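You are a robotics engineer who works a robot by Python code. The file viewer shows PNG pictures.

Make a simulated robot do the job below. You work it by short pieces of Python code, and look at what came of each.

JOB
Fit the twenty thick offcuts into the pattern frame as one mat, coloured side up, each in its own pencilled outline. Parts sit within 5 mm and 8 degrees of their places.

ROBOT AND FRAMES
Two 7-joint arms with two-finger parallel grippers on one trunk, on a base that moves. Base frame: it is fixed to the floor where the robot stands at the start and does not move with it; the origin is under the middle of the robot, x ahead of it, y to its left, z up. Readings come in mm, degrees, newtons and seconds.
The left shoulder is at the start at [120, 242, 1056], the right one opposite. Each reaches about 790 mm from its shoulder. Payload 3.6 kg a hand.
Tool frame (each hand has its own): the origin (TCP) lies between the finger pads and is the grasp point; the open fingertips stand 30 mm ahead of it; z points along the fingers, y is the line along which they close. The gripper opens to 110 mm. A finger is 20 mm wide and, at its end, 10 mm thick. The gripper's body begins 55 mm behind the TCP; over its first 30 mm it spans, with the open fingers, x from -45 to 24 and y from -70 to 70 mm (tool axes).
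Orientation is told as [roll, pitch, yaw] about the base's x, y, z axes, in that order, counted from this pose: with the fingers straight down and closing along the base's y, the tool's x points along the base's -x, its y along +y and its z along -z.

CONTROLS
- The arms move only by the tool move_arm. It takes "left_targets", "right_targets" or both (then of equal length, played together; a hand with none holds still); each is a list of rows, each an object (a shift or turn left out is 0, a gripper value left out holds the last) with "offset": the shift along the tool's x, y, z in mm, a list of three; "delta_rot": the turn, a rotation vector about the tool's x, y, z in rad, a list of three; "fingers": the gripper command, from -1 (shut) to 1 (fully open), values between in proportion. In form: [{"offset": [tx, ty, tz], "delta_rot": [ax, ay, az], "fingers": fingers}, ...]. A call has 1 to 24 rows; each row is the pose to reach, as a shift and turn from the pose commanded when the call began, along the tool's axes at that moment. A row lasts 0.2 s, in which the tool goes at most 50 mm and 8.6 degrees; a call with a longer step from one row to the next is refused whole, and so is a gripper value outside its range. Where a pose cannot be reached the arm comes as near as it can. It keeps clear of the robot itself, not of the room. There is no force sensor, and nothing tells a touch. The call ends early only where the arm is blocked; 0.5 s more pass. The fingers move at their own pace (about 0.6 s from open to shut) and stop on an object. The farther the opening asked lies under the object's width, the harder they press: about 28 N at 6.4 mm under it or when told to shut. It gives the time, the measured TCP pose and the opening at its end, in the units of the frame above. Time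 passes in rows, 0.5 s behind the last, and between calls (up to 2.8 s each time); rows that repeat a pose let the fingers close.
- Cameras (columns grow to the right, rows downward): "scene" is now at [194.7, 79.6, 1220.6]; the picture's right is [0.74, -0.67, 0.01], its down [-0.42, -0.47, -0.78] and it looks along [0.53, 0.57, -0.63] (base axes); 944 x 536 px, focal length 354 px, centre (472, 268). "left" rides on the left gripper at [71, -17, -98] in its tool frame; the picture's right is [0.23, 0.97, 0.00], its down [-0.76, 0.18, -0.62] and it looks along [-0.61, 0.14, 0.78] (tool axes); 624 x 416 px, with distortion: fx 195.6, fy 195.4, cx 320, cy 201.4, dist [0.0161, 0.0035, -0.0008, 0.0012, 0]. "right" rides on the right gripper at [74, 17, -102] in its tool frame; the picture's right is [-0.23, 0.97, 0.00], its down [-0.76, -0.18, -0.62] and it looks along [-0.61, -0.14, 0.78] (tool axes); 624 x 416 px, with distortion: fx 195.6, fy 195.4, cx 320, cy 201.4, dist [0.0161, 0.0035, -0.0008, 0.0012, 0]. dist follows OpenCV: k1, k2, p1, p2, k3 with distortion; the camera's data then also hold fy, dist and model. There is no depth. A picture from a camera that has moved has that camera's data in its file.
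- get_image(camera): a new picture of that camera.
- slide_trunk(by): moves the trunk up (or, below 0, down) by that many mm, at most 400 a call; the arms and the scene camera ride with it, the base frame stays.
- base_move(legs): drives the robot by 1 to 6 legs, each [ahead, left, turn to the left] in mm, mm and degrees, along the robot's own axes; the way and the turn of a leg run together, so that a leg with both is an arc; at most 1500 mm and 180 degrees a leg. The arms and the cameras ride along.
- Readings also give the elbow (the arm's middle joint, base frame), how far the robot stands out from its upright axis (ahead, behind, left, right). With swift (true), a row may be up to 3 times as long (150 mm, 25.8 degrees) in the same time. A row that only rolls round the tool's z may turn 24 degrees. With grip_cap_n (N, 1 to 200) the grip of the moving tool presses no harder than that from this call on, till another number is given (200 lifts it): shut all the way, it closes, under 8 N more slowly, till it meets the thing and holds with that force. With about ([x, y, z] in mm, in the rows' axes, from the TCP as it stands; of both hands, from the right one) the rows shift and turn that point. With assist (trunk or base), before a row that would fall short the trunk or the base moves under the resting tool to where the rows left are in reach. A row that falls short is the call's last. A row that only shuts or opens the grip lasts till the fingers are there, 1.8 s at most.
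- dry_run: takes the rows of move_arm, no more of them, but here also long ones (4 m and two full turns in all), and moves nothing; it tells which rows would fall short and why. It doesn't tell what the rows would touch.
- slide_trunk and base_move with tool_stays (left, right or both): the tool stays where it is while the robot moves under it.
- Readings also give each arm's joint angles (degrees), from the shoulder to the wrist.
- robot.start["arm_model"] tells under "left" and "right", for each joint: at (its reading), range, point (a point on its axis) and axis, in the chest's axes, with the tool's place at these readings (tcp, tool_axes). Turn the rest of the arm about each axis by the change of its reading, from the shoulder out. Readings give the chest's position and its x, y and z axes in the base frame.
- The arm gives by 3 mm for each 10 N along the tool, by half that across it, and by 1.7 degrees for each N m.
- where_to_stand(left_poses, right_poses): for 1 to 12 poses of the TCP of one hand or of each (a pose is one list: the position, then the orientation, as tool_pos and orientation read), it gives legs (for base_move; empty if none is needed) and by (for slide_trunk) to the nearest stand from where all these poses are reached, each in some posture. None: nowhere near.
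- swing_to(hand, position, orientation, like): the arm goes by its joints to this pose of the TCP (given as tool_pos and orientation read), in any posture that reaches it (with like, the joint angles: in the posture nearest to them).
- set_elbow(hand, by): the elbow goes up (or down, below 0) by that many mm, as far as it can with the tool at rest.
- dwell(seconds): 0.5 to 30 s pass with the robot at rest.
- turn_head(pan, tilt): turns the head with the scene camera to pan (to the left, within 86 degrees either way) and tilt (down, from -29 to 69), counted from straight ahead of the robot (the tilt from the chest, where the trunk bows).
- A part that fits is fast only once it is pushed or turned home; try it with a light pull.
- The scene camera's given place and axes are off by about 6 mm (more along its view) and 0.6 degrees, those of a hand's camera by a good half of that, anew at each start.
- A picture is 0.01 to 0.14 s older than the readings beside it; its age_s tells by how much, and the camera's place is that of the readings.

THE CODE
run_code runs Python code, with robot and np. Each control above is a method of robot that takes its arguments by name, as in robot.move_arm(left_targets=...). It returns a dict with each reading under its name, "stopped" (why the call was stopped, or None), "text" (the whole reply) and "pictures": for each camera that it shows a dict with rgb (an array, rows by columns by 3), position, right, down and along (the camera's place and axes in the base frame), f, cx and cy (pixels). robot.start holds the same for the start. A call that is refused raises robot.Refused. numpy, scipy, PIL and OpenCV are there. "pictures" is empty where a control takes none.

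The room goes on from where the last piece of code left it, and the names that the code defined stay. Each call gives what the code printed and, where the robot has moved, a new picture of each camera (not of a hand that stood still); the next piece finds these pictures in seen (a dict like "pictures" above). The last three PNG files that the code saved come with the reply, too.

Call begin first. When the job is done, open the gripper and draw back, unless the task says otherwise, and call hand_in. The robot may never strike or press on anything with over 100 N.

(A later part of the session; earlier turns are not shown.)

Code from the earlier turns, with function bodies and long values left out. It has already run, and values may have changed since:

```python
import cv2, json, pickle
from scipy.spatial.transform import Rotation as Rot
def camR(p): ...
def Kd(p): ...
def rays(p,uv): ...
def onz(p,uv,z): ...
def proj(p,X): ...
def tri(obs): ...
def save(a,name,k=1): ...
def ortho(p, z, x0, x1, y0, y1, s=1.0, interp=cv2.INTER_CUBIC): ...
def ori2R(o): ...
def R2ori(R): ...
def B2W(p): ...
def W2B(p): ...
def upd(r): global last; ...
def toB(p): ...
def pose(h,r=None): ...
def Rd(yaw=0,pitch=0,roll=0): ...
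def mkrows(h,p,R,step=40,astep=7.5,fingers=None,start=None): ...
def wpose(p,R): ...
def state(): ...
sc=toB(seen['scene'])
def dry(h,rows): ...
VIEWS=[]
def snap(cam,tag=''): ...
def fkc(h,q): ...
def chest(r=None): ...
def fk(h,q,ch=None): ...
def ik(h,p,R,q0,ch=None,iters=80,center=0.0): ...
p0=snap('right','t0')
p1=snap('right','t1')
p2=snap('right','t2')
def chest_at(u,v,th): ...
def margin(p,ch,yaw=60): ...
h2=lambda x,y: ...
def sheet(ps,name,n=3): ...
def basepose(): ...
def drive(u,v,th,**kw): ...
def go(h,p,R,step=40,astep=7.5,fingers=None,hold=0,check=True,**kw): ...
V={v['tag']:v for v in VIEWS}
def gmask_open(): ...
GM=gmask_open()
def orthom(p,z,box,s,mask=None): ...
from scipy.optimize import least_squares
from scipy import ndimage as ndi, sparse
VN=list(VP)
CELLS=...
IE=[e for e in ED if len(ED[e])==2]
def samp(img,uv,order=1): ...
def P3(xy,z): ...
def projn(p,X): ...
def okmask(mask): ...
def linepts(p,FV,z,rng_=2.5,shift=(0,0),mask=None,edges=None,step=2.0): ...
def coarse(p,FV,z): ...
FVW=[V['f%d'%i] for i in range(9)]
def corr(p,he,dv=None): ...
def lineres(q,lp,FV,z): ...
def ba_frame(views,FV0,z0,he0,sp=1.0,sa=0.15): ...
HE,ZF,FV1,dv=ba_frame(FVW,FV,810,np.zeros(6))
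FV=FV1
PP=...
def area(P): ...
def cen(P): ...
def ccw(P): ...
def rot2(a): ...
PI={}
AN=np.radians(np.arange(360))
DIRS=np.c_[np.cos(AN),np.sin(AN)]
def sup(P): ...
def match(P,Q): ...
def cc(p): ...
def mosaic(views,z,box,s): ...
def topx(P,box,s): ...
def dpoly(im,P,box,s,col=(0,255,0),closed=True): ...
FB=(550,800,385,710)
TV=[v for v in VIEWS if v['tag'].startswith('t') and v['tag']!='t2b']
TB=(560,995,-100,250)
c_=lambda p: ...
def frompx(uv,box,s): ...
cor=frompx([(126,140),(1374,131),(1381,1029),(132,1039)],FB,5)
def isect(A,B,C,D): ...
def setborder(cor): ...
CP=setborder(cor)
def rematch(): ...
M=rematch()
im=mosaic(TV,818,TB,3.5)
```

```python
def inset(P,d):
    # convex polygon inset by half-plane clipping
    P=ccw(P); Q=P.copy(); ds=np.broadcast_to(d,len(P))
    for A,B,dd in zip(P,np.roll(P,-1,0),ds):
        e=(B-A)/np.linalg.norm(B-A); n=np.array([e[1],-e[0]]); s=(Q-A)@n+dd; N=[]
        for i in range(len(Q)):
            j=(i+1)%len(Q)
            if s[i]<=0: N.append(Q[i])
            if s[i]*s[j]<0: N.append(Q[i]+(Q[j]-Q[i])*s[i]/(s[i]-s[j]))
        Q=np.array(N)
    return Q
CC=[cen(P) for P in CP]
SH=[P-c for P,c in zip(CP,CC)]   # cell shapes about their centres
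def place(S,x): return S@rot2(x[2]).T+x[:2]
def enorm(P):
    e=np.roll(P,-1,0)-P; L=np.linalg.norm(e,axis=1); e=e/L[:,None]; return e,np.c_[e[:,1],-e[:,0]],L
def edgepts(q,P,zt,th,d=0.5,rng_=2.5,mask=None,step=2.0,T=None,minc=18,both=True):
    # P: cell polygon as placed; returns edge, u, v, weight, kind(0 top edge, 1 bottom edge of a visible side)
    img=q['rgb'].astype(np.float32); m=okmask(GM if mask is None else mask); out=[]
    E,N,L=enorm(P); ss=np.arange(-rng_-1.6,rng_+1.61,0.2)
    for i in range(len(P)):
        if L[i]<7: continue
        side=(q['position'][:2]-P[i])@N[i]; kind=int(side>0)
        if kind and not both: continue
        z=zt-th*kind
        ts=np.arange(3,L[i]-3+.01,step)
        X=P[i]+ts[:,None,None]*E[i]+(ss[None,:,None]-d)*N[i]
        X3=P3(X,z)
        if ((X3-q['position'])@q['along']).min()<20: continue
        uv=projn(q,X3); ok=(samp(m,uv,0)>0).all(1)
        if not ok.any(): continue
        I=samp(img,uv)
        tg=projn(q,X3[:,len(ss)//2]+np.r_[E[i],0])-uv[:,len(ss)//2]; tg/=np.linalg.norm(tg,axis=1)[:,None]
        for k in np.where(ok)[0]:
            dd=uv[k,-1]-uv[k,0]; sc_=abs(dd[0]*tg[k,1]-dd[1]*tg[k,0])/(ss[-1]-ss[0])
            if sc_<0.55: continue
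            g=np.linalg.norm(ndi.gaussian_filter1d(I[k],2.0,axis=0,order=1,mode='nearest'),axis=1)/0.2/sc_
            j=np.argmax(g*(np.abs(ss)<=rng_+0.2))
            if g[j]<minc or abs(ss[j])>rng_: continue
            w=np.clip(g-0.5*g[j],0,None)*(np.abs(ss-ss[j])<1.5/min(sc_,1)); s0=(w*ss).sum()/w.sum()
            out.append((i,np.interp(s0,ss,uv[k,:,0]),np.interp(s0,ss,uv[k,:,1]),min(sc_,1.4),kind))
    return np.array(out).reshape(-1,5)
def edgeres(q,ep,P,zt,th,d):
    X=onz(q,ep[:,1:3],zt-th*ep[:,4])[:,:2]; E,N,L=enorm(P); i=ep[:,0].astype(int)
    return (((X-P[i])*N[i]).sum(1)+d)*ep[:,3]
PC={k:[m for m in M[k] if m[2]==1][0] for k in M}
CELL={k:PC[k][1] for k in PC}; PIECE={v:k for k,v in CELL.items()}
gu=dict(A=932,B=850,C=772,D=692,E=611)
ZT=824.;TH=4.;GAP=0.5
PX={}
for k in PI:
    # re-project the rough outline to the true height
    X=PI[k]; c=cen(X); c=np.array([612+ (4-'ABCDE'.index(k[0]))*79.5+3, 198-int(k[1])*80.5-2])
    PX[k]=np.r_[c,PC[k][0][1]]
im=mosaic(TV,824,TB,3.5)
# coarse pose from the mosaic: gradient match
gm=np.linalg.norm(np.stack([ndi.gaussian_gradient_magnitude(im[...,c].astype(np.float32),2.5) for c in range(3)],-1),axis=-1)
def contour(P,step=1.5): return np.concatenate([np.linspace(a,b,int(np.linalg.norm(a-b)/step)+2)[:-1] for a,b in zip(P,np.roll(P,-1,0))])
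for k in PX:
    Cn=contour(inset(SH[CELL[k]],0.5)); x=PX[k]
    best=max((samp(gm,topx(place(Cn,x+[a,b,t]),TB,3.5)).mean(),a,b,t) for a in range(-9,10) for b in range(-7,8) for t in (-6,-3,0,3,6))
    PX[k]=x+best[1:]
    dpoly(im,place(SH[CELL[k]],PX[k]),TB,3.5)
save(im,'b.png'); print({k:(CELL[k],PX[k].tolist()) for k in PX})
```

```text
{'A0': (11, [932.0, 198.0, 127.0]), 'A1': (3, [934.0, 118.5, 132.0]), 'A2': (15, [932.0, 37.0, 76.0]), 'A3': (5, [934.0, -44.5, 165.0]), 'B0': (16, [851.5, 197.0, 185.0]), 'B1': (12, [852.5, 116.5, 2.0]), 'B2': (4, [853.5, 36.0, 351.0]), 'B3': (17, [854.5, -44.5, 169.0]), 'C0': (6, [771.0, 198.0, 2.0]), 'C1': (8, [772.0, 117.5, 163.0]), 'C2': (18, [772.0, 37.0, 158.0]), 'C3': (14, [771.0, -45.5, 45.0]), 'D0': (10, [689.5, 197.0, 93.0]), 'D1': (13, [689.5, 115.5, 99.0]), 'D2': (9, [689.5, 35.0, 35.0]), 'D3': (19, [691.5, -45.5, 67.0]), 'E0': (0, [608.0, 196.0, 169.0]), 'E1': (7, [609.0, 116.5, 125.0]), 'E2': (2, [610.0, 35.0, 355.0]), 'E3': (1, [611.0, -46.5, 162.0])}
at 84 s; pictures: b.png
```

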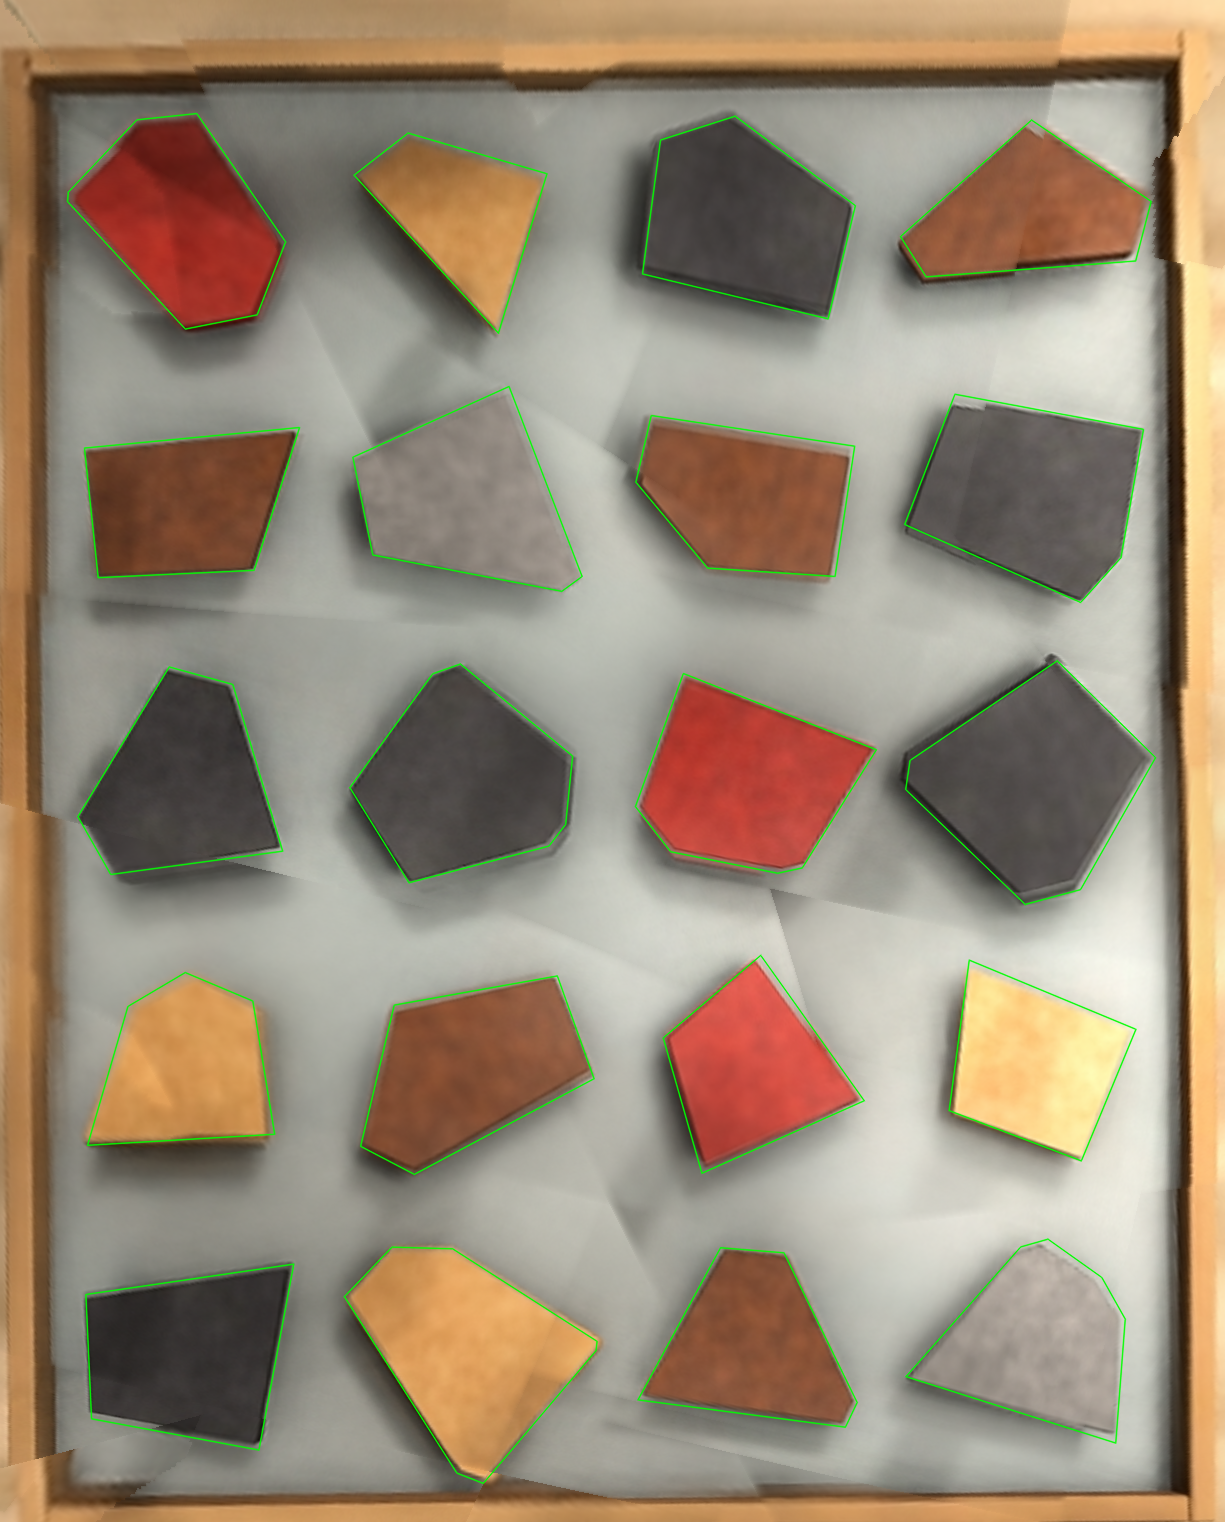

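```python
import time
KS=list(PX)
def nrm(p,uv):
    K,d=Kd(p); n=cv2.undistortPointsIter(np.asarray(uv,float).reshape(-1,1,2),K,d,None,None,(3,30,1e-9)).reshape(-1,2); return np.c_[n,np.ones(len(n))]
def hit(q,n,z):
    r=n@camR(q).T; return (q['position']+r*((z-q['position'][2])/r[:,2])[:,None])[:,:2]
def collect(p,rng_):
    q=cc(p); D=[]
    for ki,k in enumerate(KS):
        S=SH[CELL[k]]; ep=edgepts(q,place(S,PX[k]),ZT,TH,GAP,rng_)
        if len(ep):
            E,N,L=enorm(S); i=ep[:,0].astype(int)
            D.append(np.c_[np.full(len(ep),ki),i,nrm(q,ep[:,1:3]),ep[:,3:5],N[i],(S[i]*N[i]).sum(1)])
    p['D']=np.concatenate(D)
def trayres(q,D,X,zt,th,gap):
    Y=hit(q,D[:,2:5],zt-th*D[:,6]); x=X[D[:,0].astype(int)]; a=np.radians(x[:,2]); Y=Y-x[:,:2]
    Z=np.c_[np.cos(a)*Y[:,0]+np.sin(a)*Y[:,1],-np.sin(a)*Y[:,0]+np.cos(a)*Y[:,1]]
    return ((Z*D[:,7:9]).sum(1)-D[:,9]+gap)
def ba_all(sp=0.6,sa=0.12,nf=8):
    global HE,ZT,TH,GAP,ZF
    vs=TV+FVW; n=len(vs)
    def un(x): return x[:6],x[6:10],x[10:70].reshape(-1,3),x[70:].reshape(n,6)
    def parts(x):
        he,(zt,th,gap,zf),X,dv=un(x); r=[]
        for i,p in enumerate(vs):
            q=corr(p,he,dv[i])
            if i<len(TV): r.append(trayres(q,p['D'],X,zt,th,gap)*p['D'][:,5]/np.where(p['D'][:,6]>0,1.0,0.4))
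            else: r.append(lineres(q,p['lp'],FV,zf)/0.4)
        return r+[(dv/[sp,sp,sp,sa,sa,sa]).ravel(),he/[4,4,4,1,1,1]]
    x0=np.r_[HE,ZT,TH,GAP,ZF,np.array([PX[k] for k in KS]).ravel(),np.array([p.get('dv',np.zeros(6)) for p in vs]).ravel()]
    r=parts(x0); S=sparse.lil_matrix((sum(map(len,r)),len(x0))); o=0
    for i,p in enumerate(vs):
        m=len(r[i]); S[o:o+m,:10]=1; S[o:o+m,70+6*i:76+6*i]=1
        if i<len(TV):
            for c in range(3): S[o+np.arange(m),10+3*p['D'][:,0].astype(int)+c]=1
        o+=m
    S[o+np.arange(6*n),70+np.arange(6*n)]=1; S[o+6*n+np.arange(6),np.arange(6)]=1
    from scipy.optimize._numdiff import approx_derivative, group_columns
    S=S.tocsr(); grp=group_columns(S); f=lambda x:np.concatenate(parts(x)); x=x0; nd=o
    for it in range(nf):
        r=f(x); J=approx_derivative(f,x,method='2-point',abs_step=1e-4,sparsity=(S,grp)); w=1/(1+r**2); w[nd:]=1
        Jw=J.multiply(w[:,None]).tocsr(); x=x-np.linalg.solve((Jw.T@J).toarray()+1e-6*np.eye(len(x)),Jw.T@r)
    HE,(ZT,TH,GAP,ZF),X,dv=un(x)
    for k,xx in zip(KS,X): PX[k]=xx
    for i,p in enumerate(vs): p['dv']=dv[i]
    print(HE,ZT,TH,GAP,ZF); return [np.median(np.abs(a)) for a in parts(x)]
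t0=time.time()
for rg in (3.5,2.0,1.3):
    for p in TV: collect(p,rg)
    md=ba_all(); print(time.time()-t0)
for p,m in zip(TV+FVW,md):
    T=p['R'].T@(p['position']-p['tcp'])-[74.2,17.4,-102.4]
    print(p['tag'],p['dv'],round(m,2),'cam-tcp noise',p['R']@T)
```

```text
[ 2.01  3.29  2.25 -0.27  0.11  0.2 ] 823.800748473179 0.09737017114339977 0.6031268486488544 825.7444628687992
9.768092393875122
[ 2.02  3.32  2.26 -0.26  0.12  0.19] 823.6567183172298 -0.18979019651930765 0.5777065930787023 825.7557381154143
17.301401615142822
[ 2.01  3.33  2.19 -0.27  0.12  0.2 ] 823.5776367753587 -0.2647309703903302 0.5716728188045912 825.8199149318496
26.589861631393433
t0 [ 0.55  0.64 -0.74 -0.12 -0.01 -0.05] 0.25 cam-tcp noise [-0.6  -0.64  1.1 ]
t1 [ 0.51  0.32 -0.24 -0.19  0.04 -0.04] 0.24 cam-tcp noise [ 0.63 -0.02  0.2 ]
t2 [ 0.18  0.42  0.21 -0.27 -0.2  -0.04] 0.25 cam-tcp noise [-1.37 -0.46  0.73]
tn0 [ 0.92  0.95  0.27 -0.18  0.04  0.01] 0.24 cam-tcp noise [-2.26 -0.81  0.71]
tn1 [ 0.59 -0.42  0.78 -0.1  -0.06 -0.04] 0.26 cam-tcp noise [-0.66  0.46 -1.8 ]
tn2 [ 0.39 -0.44  0.32 -0.18  0.13 -0.04] 0.18 cam-tcp noise [-0.16  0.35 -0.79]
tn3 [-0.44 -0.36 -0.96  0.01  0.08 -0.05] 0.26 cam-tcp noise [ 1.74 -0.68 -0.16]
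tn4 [ 1.04 -1.25  0.5  -0.02 -0.11 -0.11] 0.21 cam-tcp noise [-1.44  0.87 -0.63]
tn5 [-0.58 -0.31 -0.33 -0.03 -0.07 -0.01] 0.26 cam-tcp noise [2.48 0.15 0.7 ]
tn6 [ 0.94  0.22  0.64 -0.08 -0.02 -0.01] 0.25 cam-tcp noise [-0.84 -0.77 -0.41]
tn7 [-0.28  0.06 -0.16 -0.09  0.01  0.04] 0.22 cam-tcp noise [-0.08 -0.53  0.06]
tn8 [ 0.96  0.73 -0.02 -0.11 -0.01 -0.01] 0.24 cam-tcp noise [ 0.86 -0.96  0.56]
tf0 [-0.77 -1.19 -0.14 -0.03 -0.04  0.04] 0.24 cam-tcp noise [ 0.11  1.17 -0.34]
tf1 [-0.54 -0.34 -0.08 -0.04 -0.01 -0.04] 0.24 cam-tcp noise [0.05 0.13 0.63]
tf2 [-0.35  0.65 -0.05 -0.03  0.02  0.05] 0.32 cam-tcp noise [-0.73 -0.67 -0.17]
tf3 [-0.65  0.47 -1.02  0.05  0.04 -0.04] 0.25 cam-tcp noise [ 0.78 -0.26  1.31]
tf4 [-0.92 -0.54  0.37 -0.06  0.08 -0.01] 0.29 cam-tcp noise [-0.45  1.    0.12]
tf5 [-1.26 -0.02  0.8  -0.05 -0.1   0.02] 0.28 cam-tcp noise [-0.99 -0.21 -0.99]
tf6 [-0.13 -0.05 -0.44  0.07 -0.09 -0.  ] 0.23 cam-tcp noise [-2.53 -0.85 -0.39]
tf7 [ 0.33 -0.4  -0.16  0.06 -0.05  0.05] 0.23 cam-tcp noise [-1.6   1.21  0.81]
tf8 [-0.5   0.84  0.45  0.03  0.07  0.01] 0.25 cam-tcp noise [-1.11 -0.99 -0.47]
f0 [ 0.08  0.22 -0.11  0.1  -0.02  0.03] 0.15 cam-tcp noise [ 0.1  -0.11  0.45]
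f1 [ 0.97  0.55  0.21  0.02 -0.13  0.02] 0.12 cam-tcp noise [-0.66 -0.41 -1.83]
f2 [ 0.72  0.23  0.41  0.02 -0.02  0.13] 0.11 cam-tcp noise [-0.85 -0.37  0.32]
f3 [-0.5  -0.16  0.26  0.06  0.05 -0.07] 0.08 cam-tcp noise [ 0.38  0.11 -0.64]
f4 [-0.81  0.35  0.06 -0.05  0.12 -0.04] 0.1 cam-tcp noise [ 1.22 -0.75  0.28]
f5 [-0.53  0.64 -0.38  0.12  0.03  0.09] 0.15 cam-tcp noise [ 0.3  -1.71  0.45]
f6 [-0.32  1.07 -0.31  0.22  0.11  0.03] 0.18 cam-tcp noise [ 1.17 -1.55 -0.14]
f7 [-0.02 -0.87  0.27  0.07 -0.01  0.07] 0.13 cam-tcp noise [-0.35  0.61  0.23]
f8 [ 0.45  0.11 -0.4  -0.03 -0.03  0.02] 0.13 cam-tcp noise [-0.92  0.77  0.13]
at 84 s; pictures: none, as the robot has not moved
```

```python
def crop(p,X,r=45,k=7):
    uv=proj(cc(p),X)[0]; M_=np.array([[k,0,-k*(uv[0]-r)],[0,k,-k*(uv[1]-r)]],float)
    return cv2.warpAffine(p['rgb'],M_,(2*r*k,2*r*k),flags=cv2.INTER_CUBIC),M_
def cropo(p,k_,r=45,k=7,zs=(0,4)):
    x=PX[k_]; im,M_=crop(p,[x[0],x[1],ZT],r,k); P=inset(place(SH[CELL[k_]],x),GAP)
    for dz,col in zip(zs,((0,255,0),(0,255,255))):
        uv=proj(cc(p),P3(P,ZT-dz))@M_[:,:2].T+M_[:,2]
        for a in uv: cv2.circle(im,tuple(np.round(a).astype(int).tolist()),2,col,-1)
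    return im
sheet([cropo(V['f8'],'E0'),cropo(V['f1'],'D0'),cropo(V['f1'],'C0'),cropo(V['t1'],'B3'),cropo(V['tn1'],'C1'),cropo(V['tf8'],'D3')],'a.png')
```

```text
at 84 s; pictures: a.png
```

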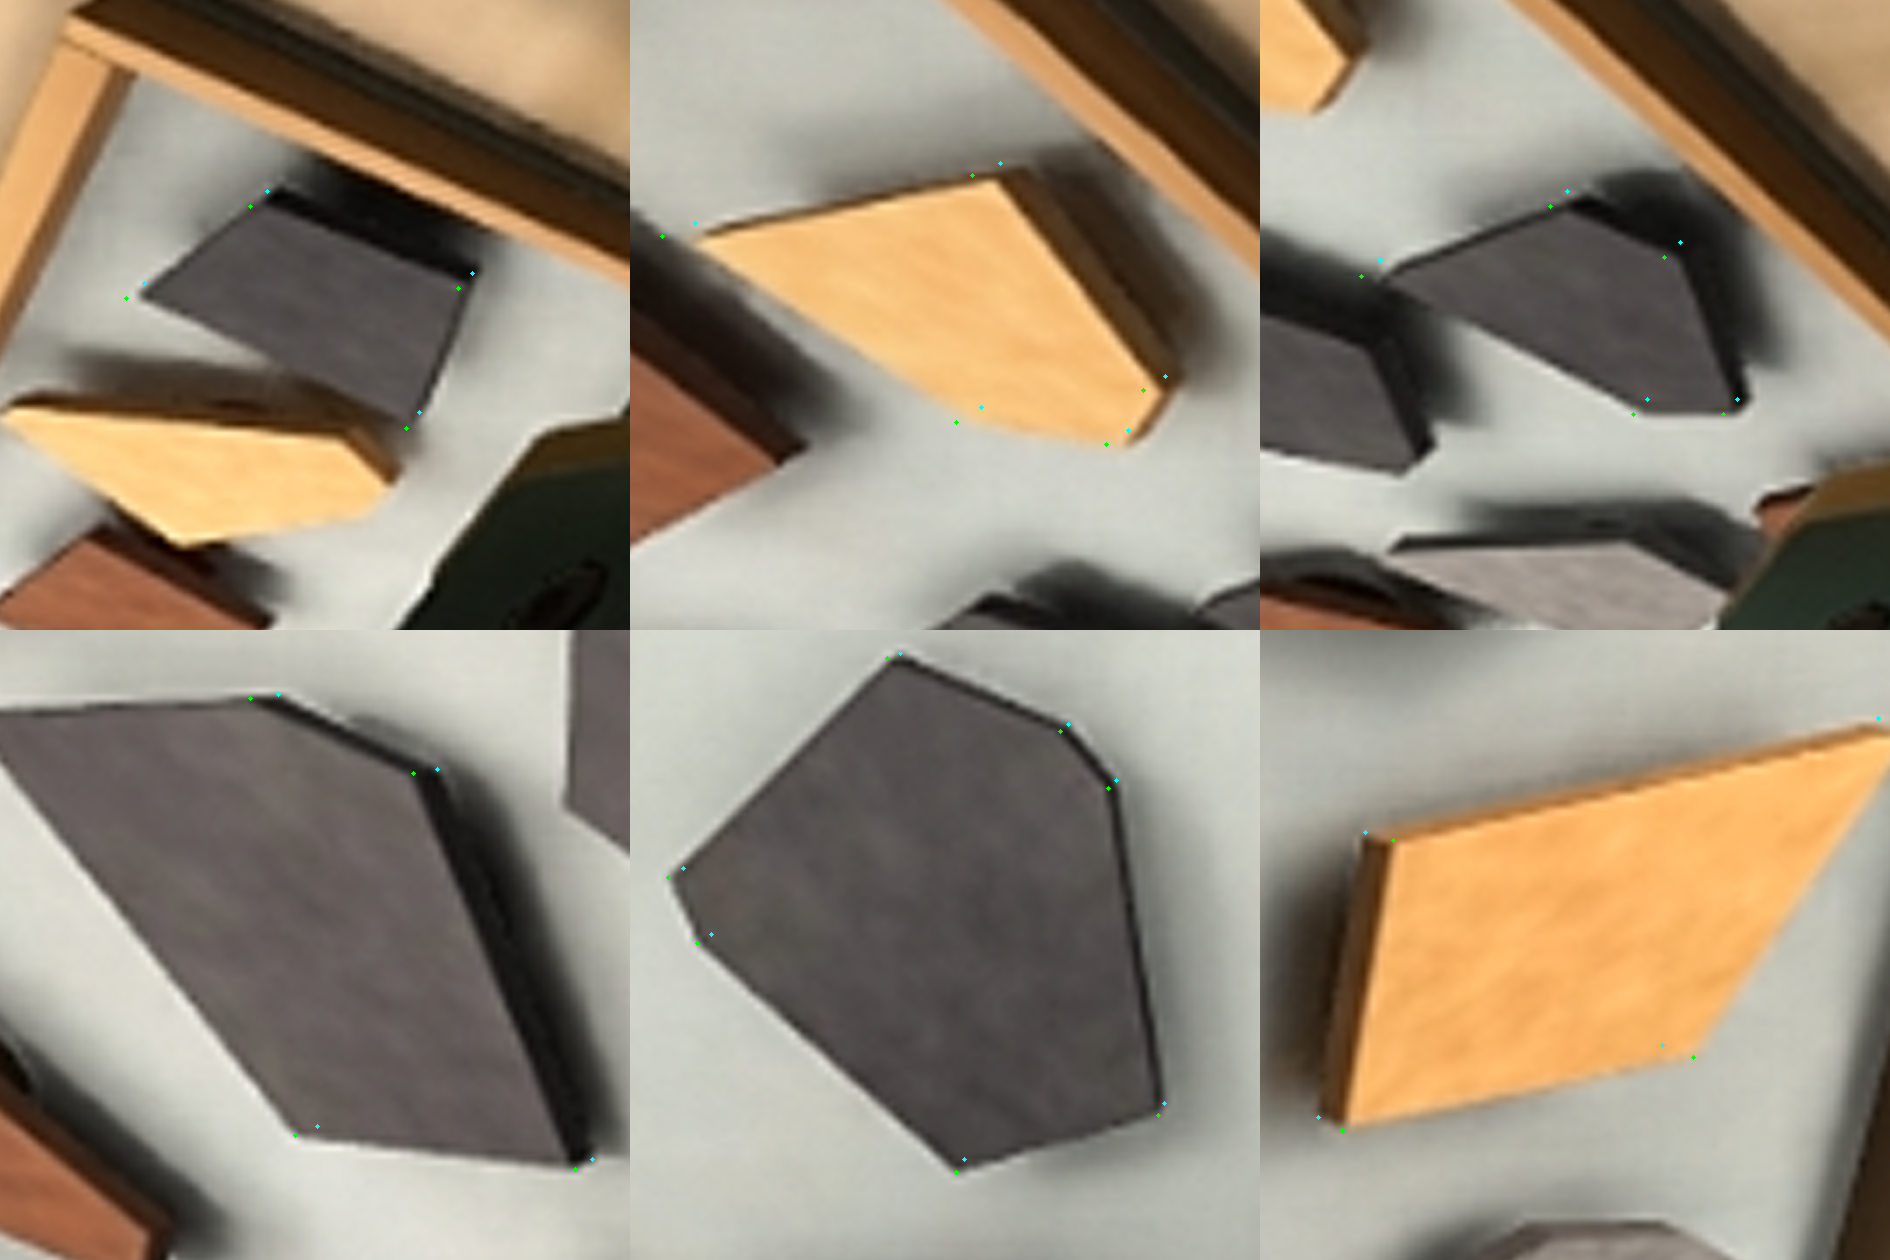

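```python
TH=4.0
RV=[v for v in VIEWS if v['cam']=='right']
tTC0=np.mean([v['R'].T@(v['position']-v['tcp']) for v in RV],0)
RTC0=Rot.from_matrix([v['R'].T@camR(v) for v in RV]).mean().as_matrix()
print(tTC0,np.std([Rot.from_matrix(RTC0.T@v['R'].T@camR(v)).as_rotvec(degrees=True) for v in RV],0))
def handeye():
    global tTC,RTC,CT
    tTC=tTC0+RTC0@HE[:3]; RTC=RTC0@Rot.from_rotvec(np.radians(HE[3:6])).as_matrix()
    CT=dict(RV[0]); CT['position']=tTC; CT['right'],CT['down'],CT['along']=RTC.T
handeye(); print(tTC)
def camfrom(p,tcp,R):
    q=dict(p); q['position']=tcp+R@tTC; q['right'],q['down'],q['along']=(R@RTC).T; return q
def toolfrom(q):
    R=camR(q)@RTC.T; return q['position']-R@tTC,R
def prior(p):
    # mean of the tool reading and the camera reading
    a,A=toolfrom(corr(p,HE)); R=Rot.from_matrix([A,p['R']]).mean().as_matrix()
    return (a+p['tcp'])/2,R
BODY=np.ones((416,624),np.uint8)
cv2.fillPoly(BODY,[np.array([(30,416),(105,325),(140,268),(152,256),(236,246),(428,212),(486,205),(525,245),(550,268),(545,282),(624,365),(624,416)],np.int32)],0)
def hullmask(m,uv,grow=1):
    h=cv2.convexHull(np.round(np.clip(uv,-2000,2000)*4).astype(np.int32)); t=np.zeros_like(m); cv2.fillConvexPoly(t,h,1,8,2)
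    if grow: t=cv2.dilate(t,np.ones((2*grow+1,2*grow+1),np.uint8))
    m[t>0]=0
def gmask(w):
    m=BODY.copy()
    for s in (1,-1):
        for zs in (((31,11,11.5),(8,11,13)),((10,12,18),(-40,13,22)),((-35,16,30),(-60,16,30))):
            X=[[sx*hx,s*(w/2+y),z] for z,hx,t in zs for sx in (1,-1) for y in (-0.5,t)]
            hullmask(m,proj(CT,X))
    return m
def fing(w): return float(np.clip(w/55-1,-1,1))
def yawof(R): return R2ori(R)[2]
state()
go('right',[700,560,930],Rd(-100)); go('right',[700,560,930],Rd(170)); go('right',[700,560,930],Rd(80))
go('right',[700,560,ZF+30+12],Rd(40),fingers=fing(50),hold=3); state()
p=snap('right','k0'); m=gmask(p['w']); im=p['rgb'].copy()
im=cv2.resize(im,None,fx=3,fy=3,interpolation=cv2.INTER_CUBIC)
cs,_=cv2.findContours(cv2.resize(m,None,fx=3,fy=3,interpolation=cv2.INTER_NEAREST),cv2.RETR_LIST,cv2.CHAIN_APPROX_NONE); cv2.drawContours(im,cs,-1,(255,0,255),1)
for s in (1,-1):
    for a in proj(CT,[[x,s*(p['w']/2+y),30] for x in (10,-10) for y in (0,10)]): cv2.circle(im,tuple(np.round(a*3+1).astype(int).tolist()),2,(255,255,0),-1)
save(im[:850],'a.png')
```

```text
[  74.05   17.41 -102.43] [0.06 0.08 0.1 ]
[  69.73   18.48 -102.79]
left [ 217.92  893.7  1022.  ] [-0.1  0.  40.9] 109.8 [41.8, 132.3, -13.1, 131.4, 158.3, -93.5, 50.3] elbow [ -45.12  778.19 1253.2 ]
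right [690.49 497.78 910.4 ] [  0.2  -0.3 -30.1] 110.0 [87.7, 51.7, -58.4, 129.2, 147.1, -142.8, -158.3] elbow [ 777.87  240.91 1000.2 ]
base [223.37 378.3 ] 41.3 chest [ 298.84  448.6  1060.1 ] trunk [-174.0, 589.0] t 84.1
left [ 217.9   893.92 1022.  ] [-0.1  0.  40.9] 109.8 [41.5, 132.1, -13.1, 131.4, 158.0, -93.3, 50.4] elbow [ -48.59  781.29 1251.4 ]
right [700.37 558.43 867.1 ] [-0.1  0.1 40. ] 49.9 [132.6, 40.5, -121.5, 117.5, 125.8, -82.3, 94.0] elbow [ 766.64  293.8  1155.2 ]
base [223.37 378.3 ] 41.3 chest [ 299.48  448.32 1060.5 ] trunk [-174.0, 589.0] t 94.6
at 95 s; pictures: scene, right, a.png
```

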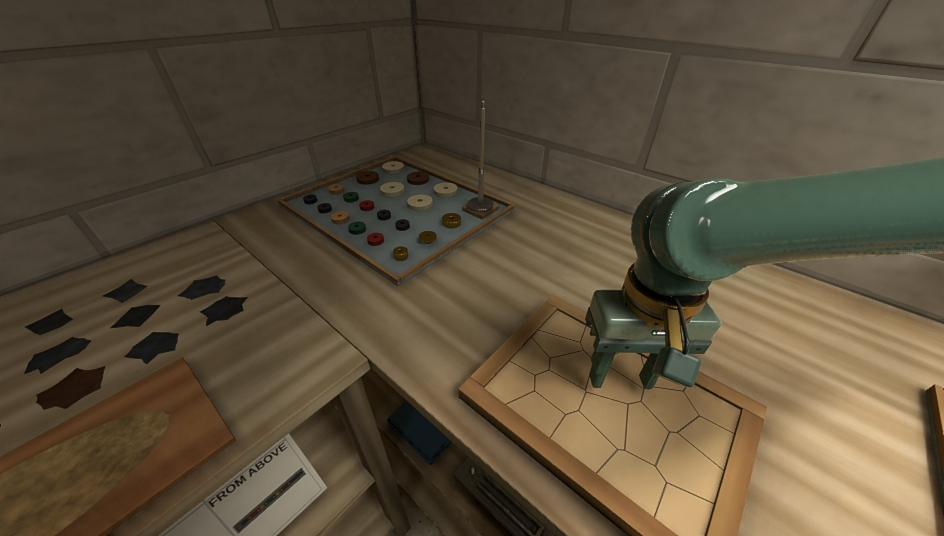

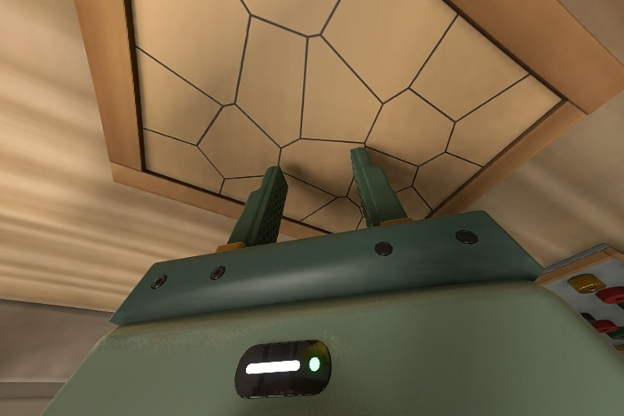

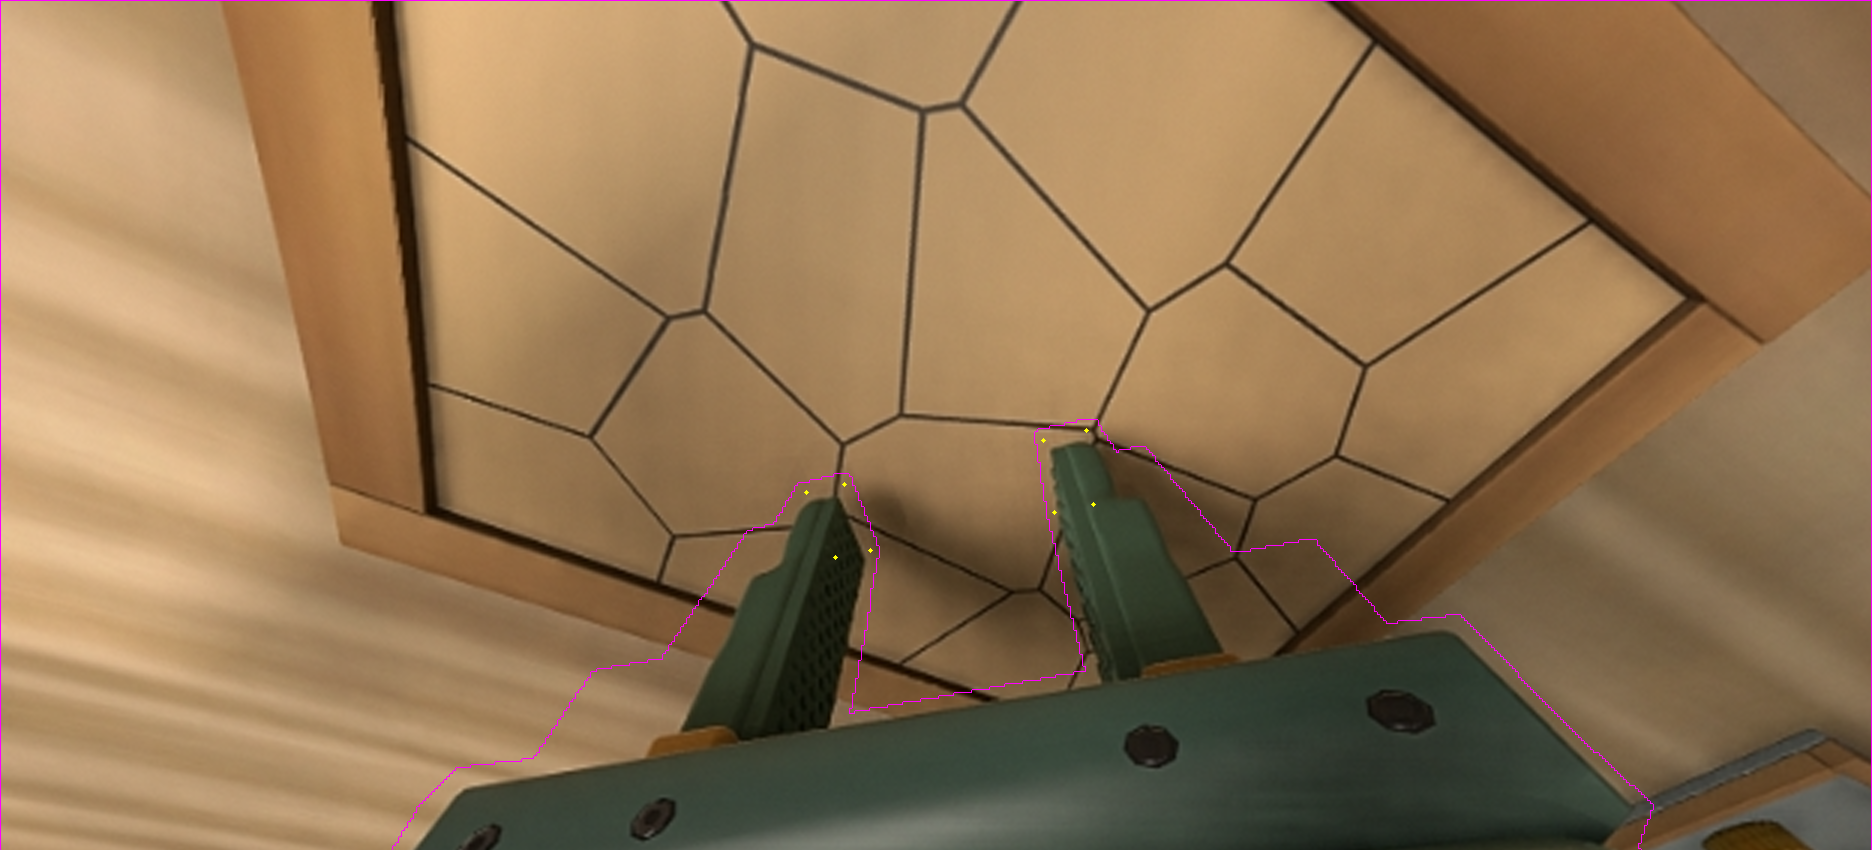

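```python
def pert(tcp,R,x): return tcp+x[:3], Rot.from_rotvec(np.radians(x[3:6])).as_matrix()@R
def loc_lines(p,mask=None,first=3.0,tp=None):
    tcp,R=tp or prior(p); x=np.zeros(6); mask=gmask(p['w']) if mask is None else mask
    for rg in (first,1.5):
        q=camfrom(p,*pert(tcp,R,x)); lp=linepts(q,FV,ZF,rg,mask=mask)
        f=lambda x:np.r_[lineres(camfrom(p,*pert(tcp,R,x)),lp,FV,ZF)/0.3,x/[2,2,1,.15,.15,.3]]
        s=least_squares(f,x,loss='soft_l1'); x=s.x
    p['T']=pert(tcp,R,x); p['lp']=lp
    return p['T'],x,len(lp),np.std(s.fun[:-6])*.3
def rel(d=(0,0,0),dyaw=0,fingers=None,hold=0,step=40,h='right',rv=None,**kw):
    # shift in bench axes and turn about the vertical, from the commanded pose
    p,R=pose(h); R2=Rot.from_rotvec(np.radians([0,0,dyaw] if rv is None else rv)).as_matrix()@R
    rows=mkrows(h,p+np.array(d,float),R2,step=step,fingers=fingers); rows+=[rows[-1]]*hold
    return upd(robot.move_arm(**{h+'_targets':rows},**kw))
(T,R),x,n,sd=loc_lines(p); print(T,R2ori(R),x,n,sd)
zc=T[2]; log=[]
for i,dz in enumerate([-4,-2,-1,-1,-1,-1,-1,-1,-1,-1,-1,-1,-1,-1]):
    rel((0,0,dz)); zc+=dz; p=snap('right','k%d'%(i+1)); (T,R),x,n,sd=loc_lines(p)
    print('cmd tip %.2f vis tip %.2f'%(zc-30-ZF,T[2]-30-ZF),T[:2],R2ori(R),'read',p['tcp']-T,n,round(sd,2))
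    if T[2]-zc>1.3: break
save(p['rgb'][100:260,220:440],'a.png',7)
rel((0,0,8)); p=snap('right','kup'); (T,R),x,n,sd=loc_lines(p); print('cmd tip %.2f vis tip %.2f'%(zc+8-30-ZF,T[2]-30-ZF),T[:2])
```

```text
[701.06 558.59 867.86] [-0.01  0.16 39.96] [0.59 0.47 0.44 0.1  0.04 0.02] 375 0.07726194715424581
cmd tip 8.04 vis tip 8.57 [702.04 558.11] [-0.02  0.14 40.02] read [-0.42 -0.86 -0.09] 372 0.07
cmd tip 6.04 vis tip 6.27 [701.69 557.99] [-0.04  0.13 40.05] read [-0.56  0.45  0.21] 371 0.08
cmd tip 5.04 vis tip 5.44 [701.23 558.51] [-0.01  0.14 40.03] read [-1.42  0.38  0.64] 369 0.07
cmd tip 4.04 vis tip 4.54 [701.34 558.18] [-0.03  0.15 40.02] read [ 0.02 -0.49 -0.56] 370 0.08
cmd tip 3.04 vis tip 3.67 [701.01 558.35] [-0.03  0.12 40.06] read [-0.4  -0.89 -0.49] 370 0.08
cmd tip 2.04 vis tip 2.84 [701.25 558.5 ] [-0.02  0.17 40.02] read [0.24 0.77 0.34] 370 0.07
cmd tip 1.04 vis tip 1.17 [702.24 558.05] [-0.03  0.17 40.02] read [-0.18 -1.53 -0.69] 366 0.08
cmd tip 0.04 vis tip 0.27 [701.9 557.9] [-0.02  0.17 40.01] read [-0.38 -0.6  -1.59] 368 0.08
cmd tip -0.96 vis tip -1.60 [700.75 558.45] [-0.02  0.17 40.04] read [ 0.35 -0.1  -0.12] 368 0.08
cmd tip -1.96 vis tip -1.50 [700.84 558.48] [-0.02  0.14 40.04] read [ 0.26 -0.14 -0.12] 366 0.07
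cmd tip -2.96 vis tip -2.30 [701.54 557.96] [-0.02  0.13 40.04] read [-0.56 -0.65  0.08] 364 0.07
cmd tip -3.96 vis tip -2.87 [701.67 557.97] [-0.02  0.16 40.01] read [-0.35 -0.37  0.15] 363 0.07
cmd tip -4.96 vis tip -4.57 [701.39 557.9 ] [-0.02  0.11 40.04] read [ 0.29 -1.   -0.85] 364 0.08
cmd tip -5.96 vis tip -5.19 [701.31 558.08] [-0.03  0.14 40.04] read [-0.54 -0.24 -1.53] 360 0.07
cmd tip 2.04 vis tip 2.79 [700.55 557.37]
at 103 s; pictures: scene, right, a.png
```

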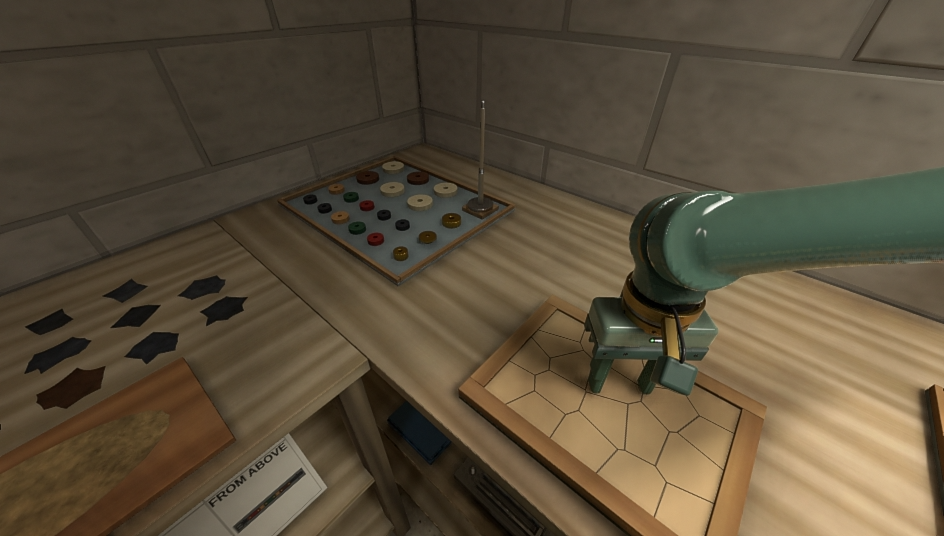

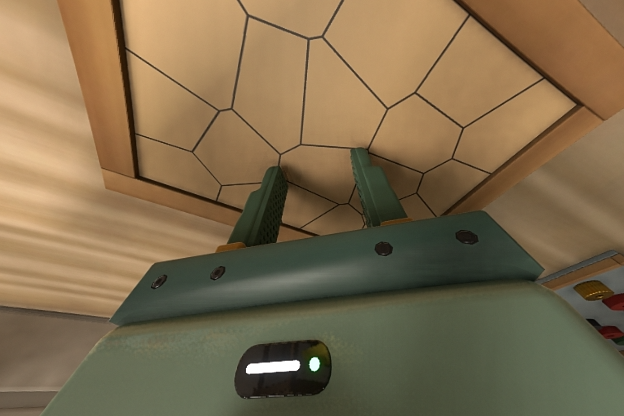

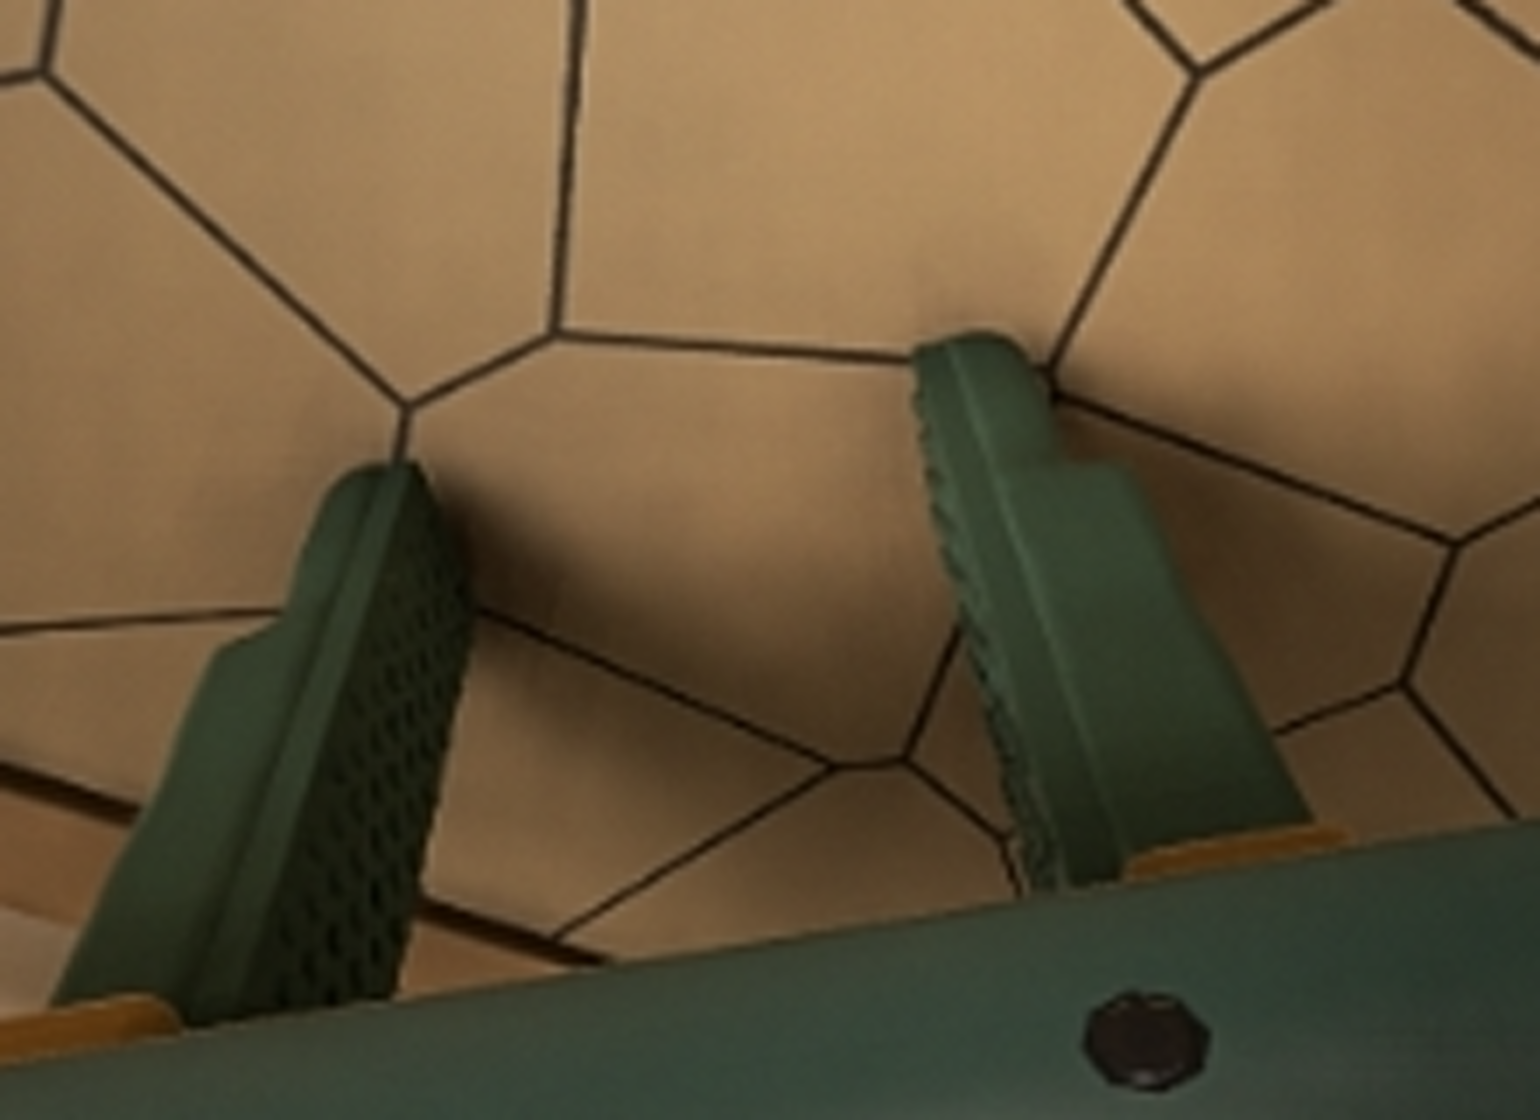

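```python
def look(tag=''):
    p=snap('right',tag); (T,R),x,n,sd=loc_lines(p); return p,T,R
zc+=8
for i in range(3):
    rel((0,0,0)); p,T,R=look(); print('still',T,R2ori(R))
for i in range(2):
    upd(robot.dwell(seconds=1.0)); p,T,R=look(); print('dwell',T,R2ori(R))
for i,dz in enumerate([-7,-1,-1,-1,-1,-1,-1,-1,-1]):
    rel((0,0,dz)); zc+=dz; p,T,R=look('kk%d'%i)
    print('cmd tip %.2f vis tip %.2f'%(zc-30-ZF,T[2]-30-ZF),T[:2],R2ori(R),'read',p['tcp']-T)
    if T[2]-zc>1.8: break
save(p['rgb'][100:260,220:440],'a.png',7)
rel((0,0,8)); zc+=8; p,T,R=look(); print('cmd tip %.2f vis tip %.2f'%(zc-30-ZF,T[2]-30-ZF),T[:2])
```

```text
still [700.72 557.55 858.43] [-0.02  0.12 40.03]
still [700.73 557.57 858.29] [-0.01  0.15 40.03]
still [700.67 557.57 858.27] [-0.01  0.16 40.04]
dwell [700.69 557.57 858.29] [-0.01  0.15 40.03]
dwell [700.69 557.56 858.29] [-0.01  0.15 40.03]
cmd tip -4.96 vis tip -4.42 [700.39 558.84] [-0.02  0.23 40.02] read [-0.45 -0.65 -0.5 ]
cmd tip -5.96 vis tip -5.01 [700.8  557.99] [-0.02  0.12 40.02] read [ 0.65  0.42 -1.01]
cmd tip -6.96 vis tip -5.24 [700.85 558.19] [ 0.02  0.02 40.02] read [ 0.51  0.26 -0.88]
cmd tip -7.96 vis tip -5.27 [700.84 558.16] [ 0.06 -0.04 40.  ] read [ 0.61  0.25 -0.85]
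cmd tip 0.04 vis tip 1.18 [700.23 556.83]
at 108 s; pictures: scene, a.png
```

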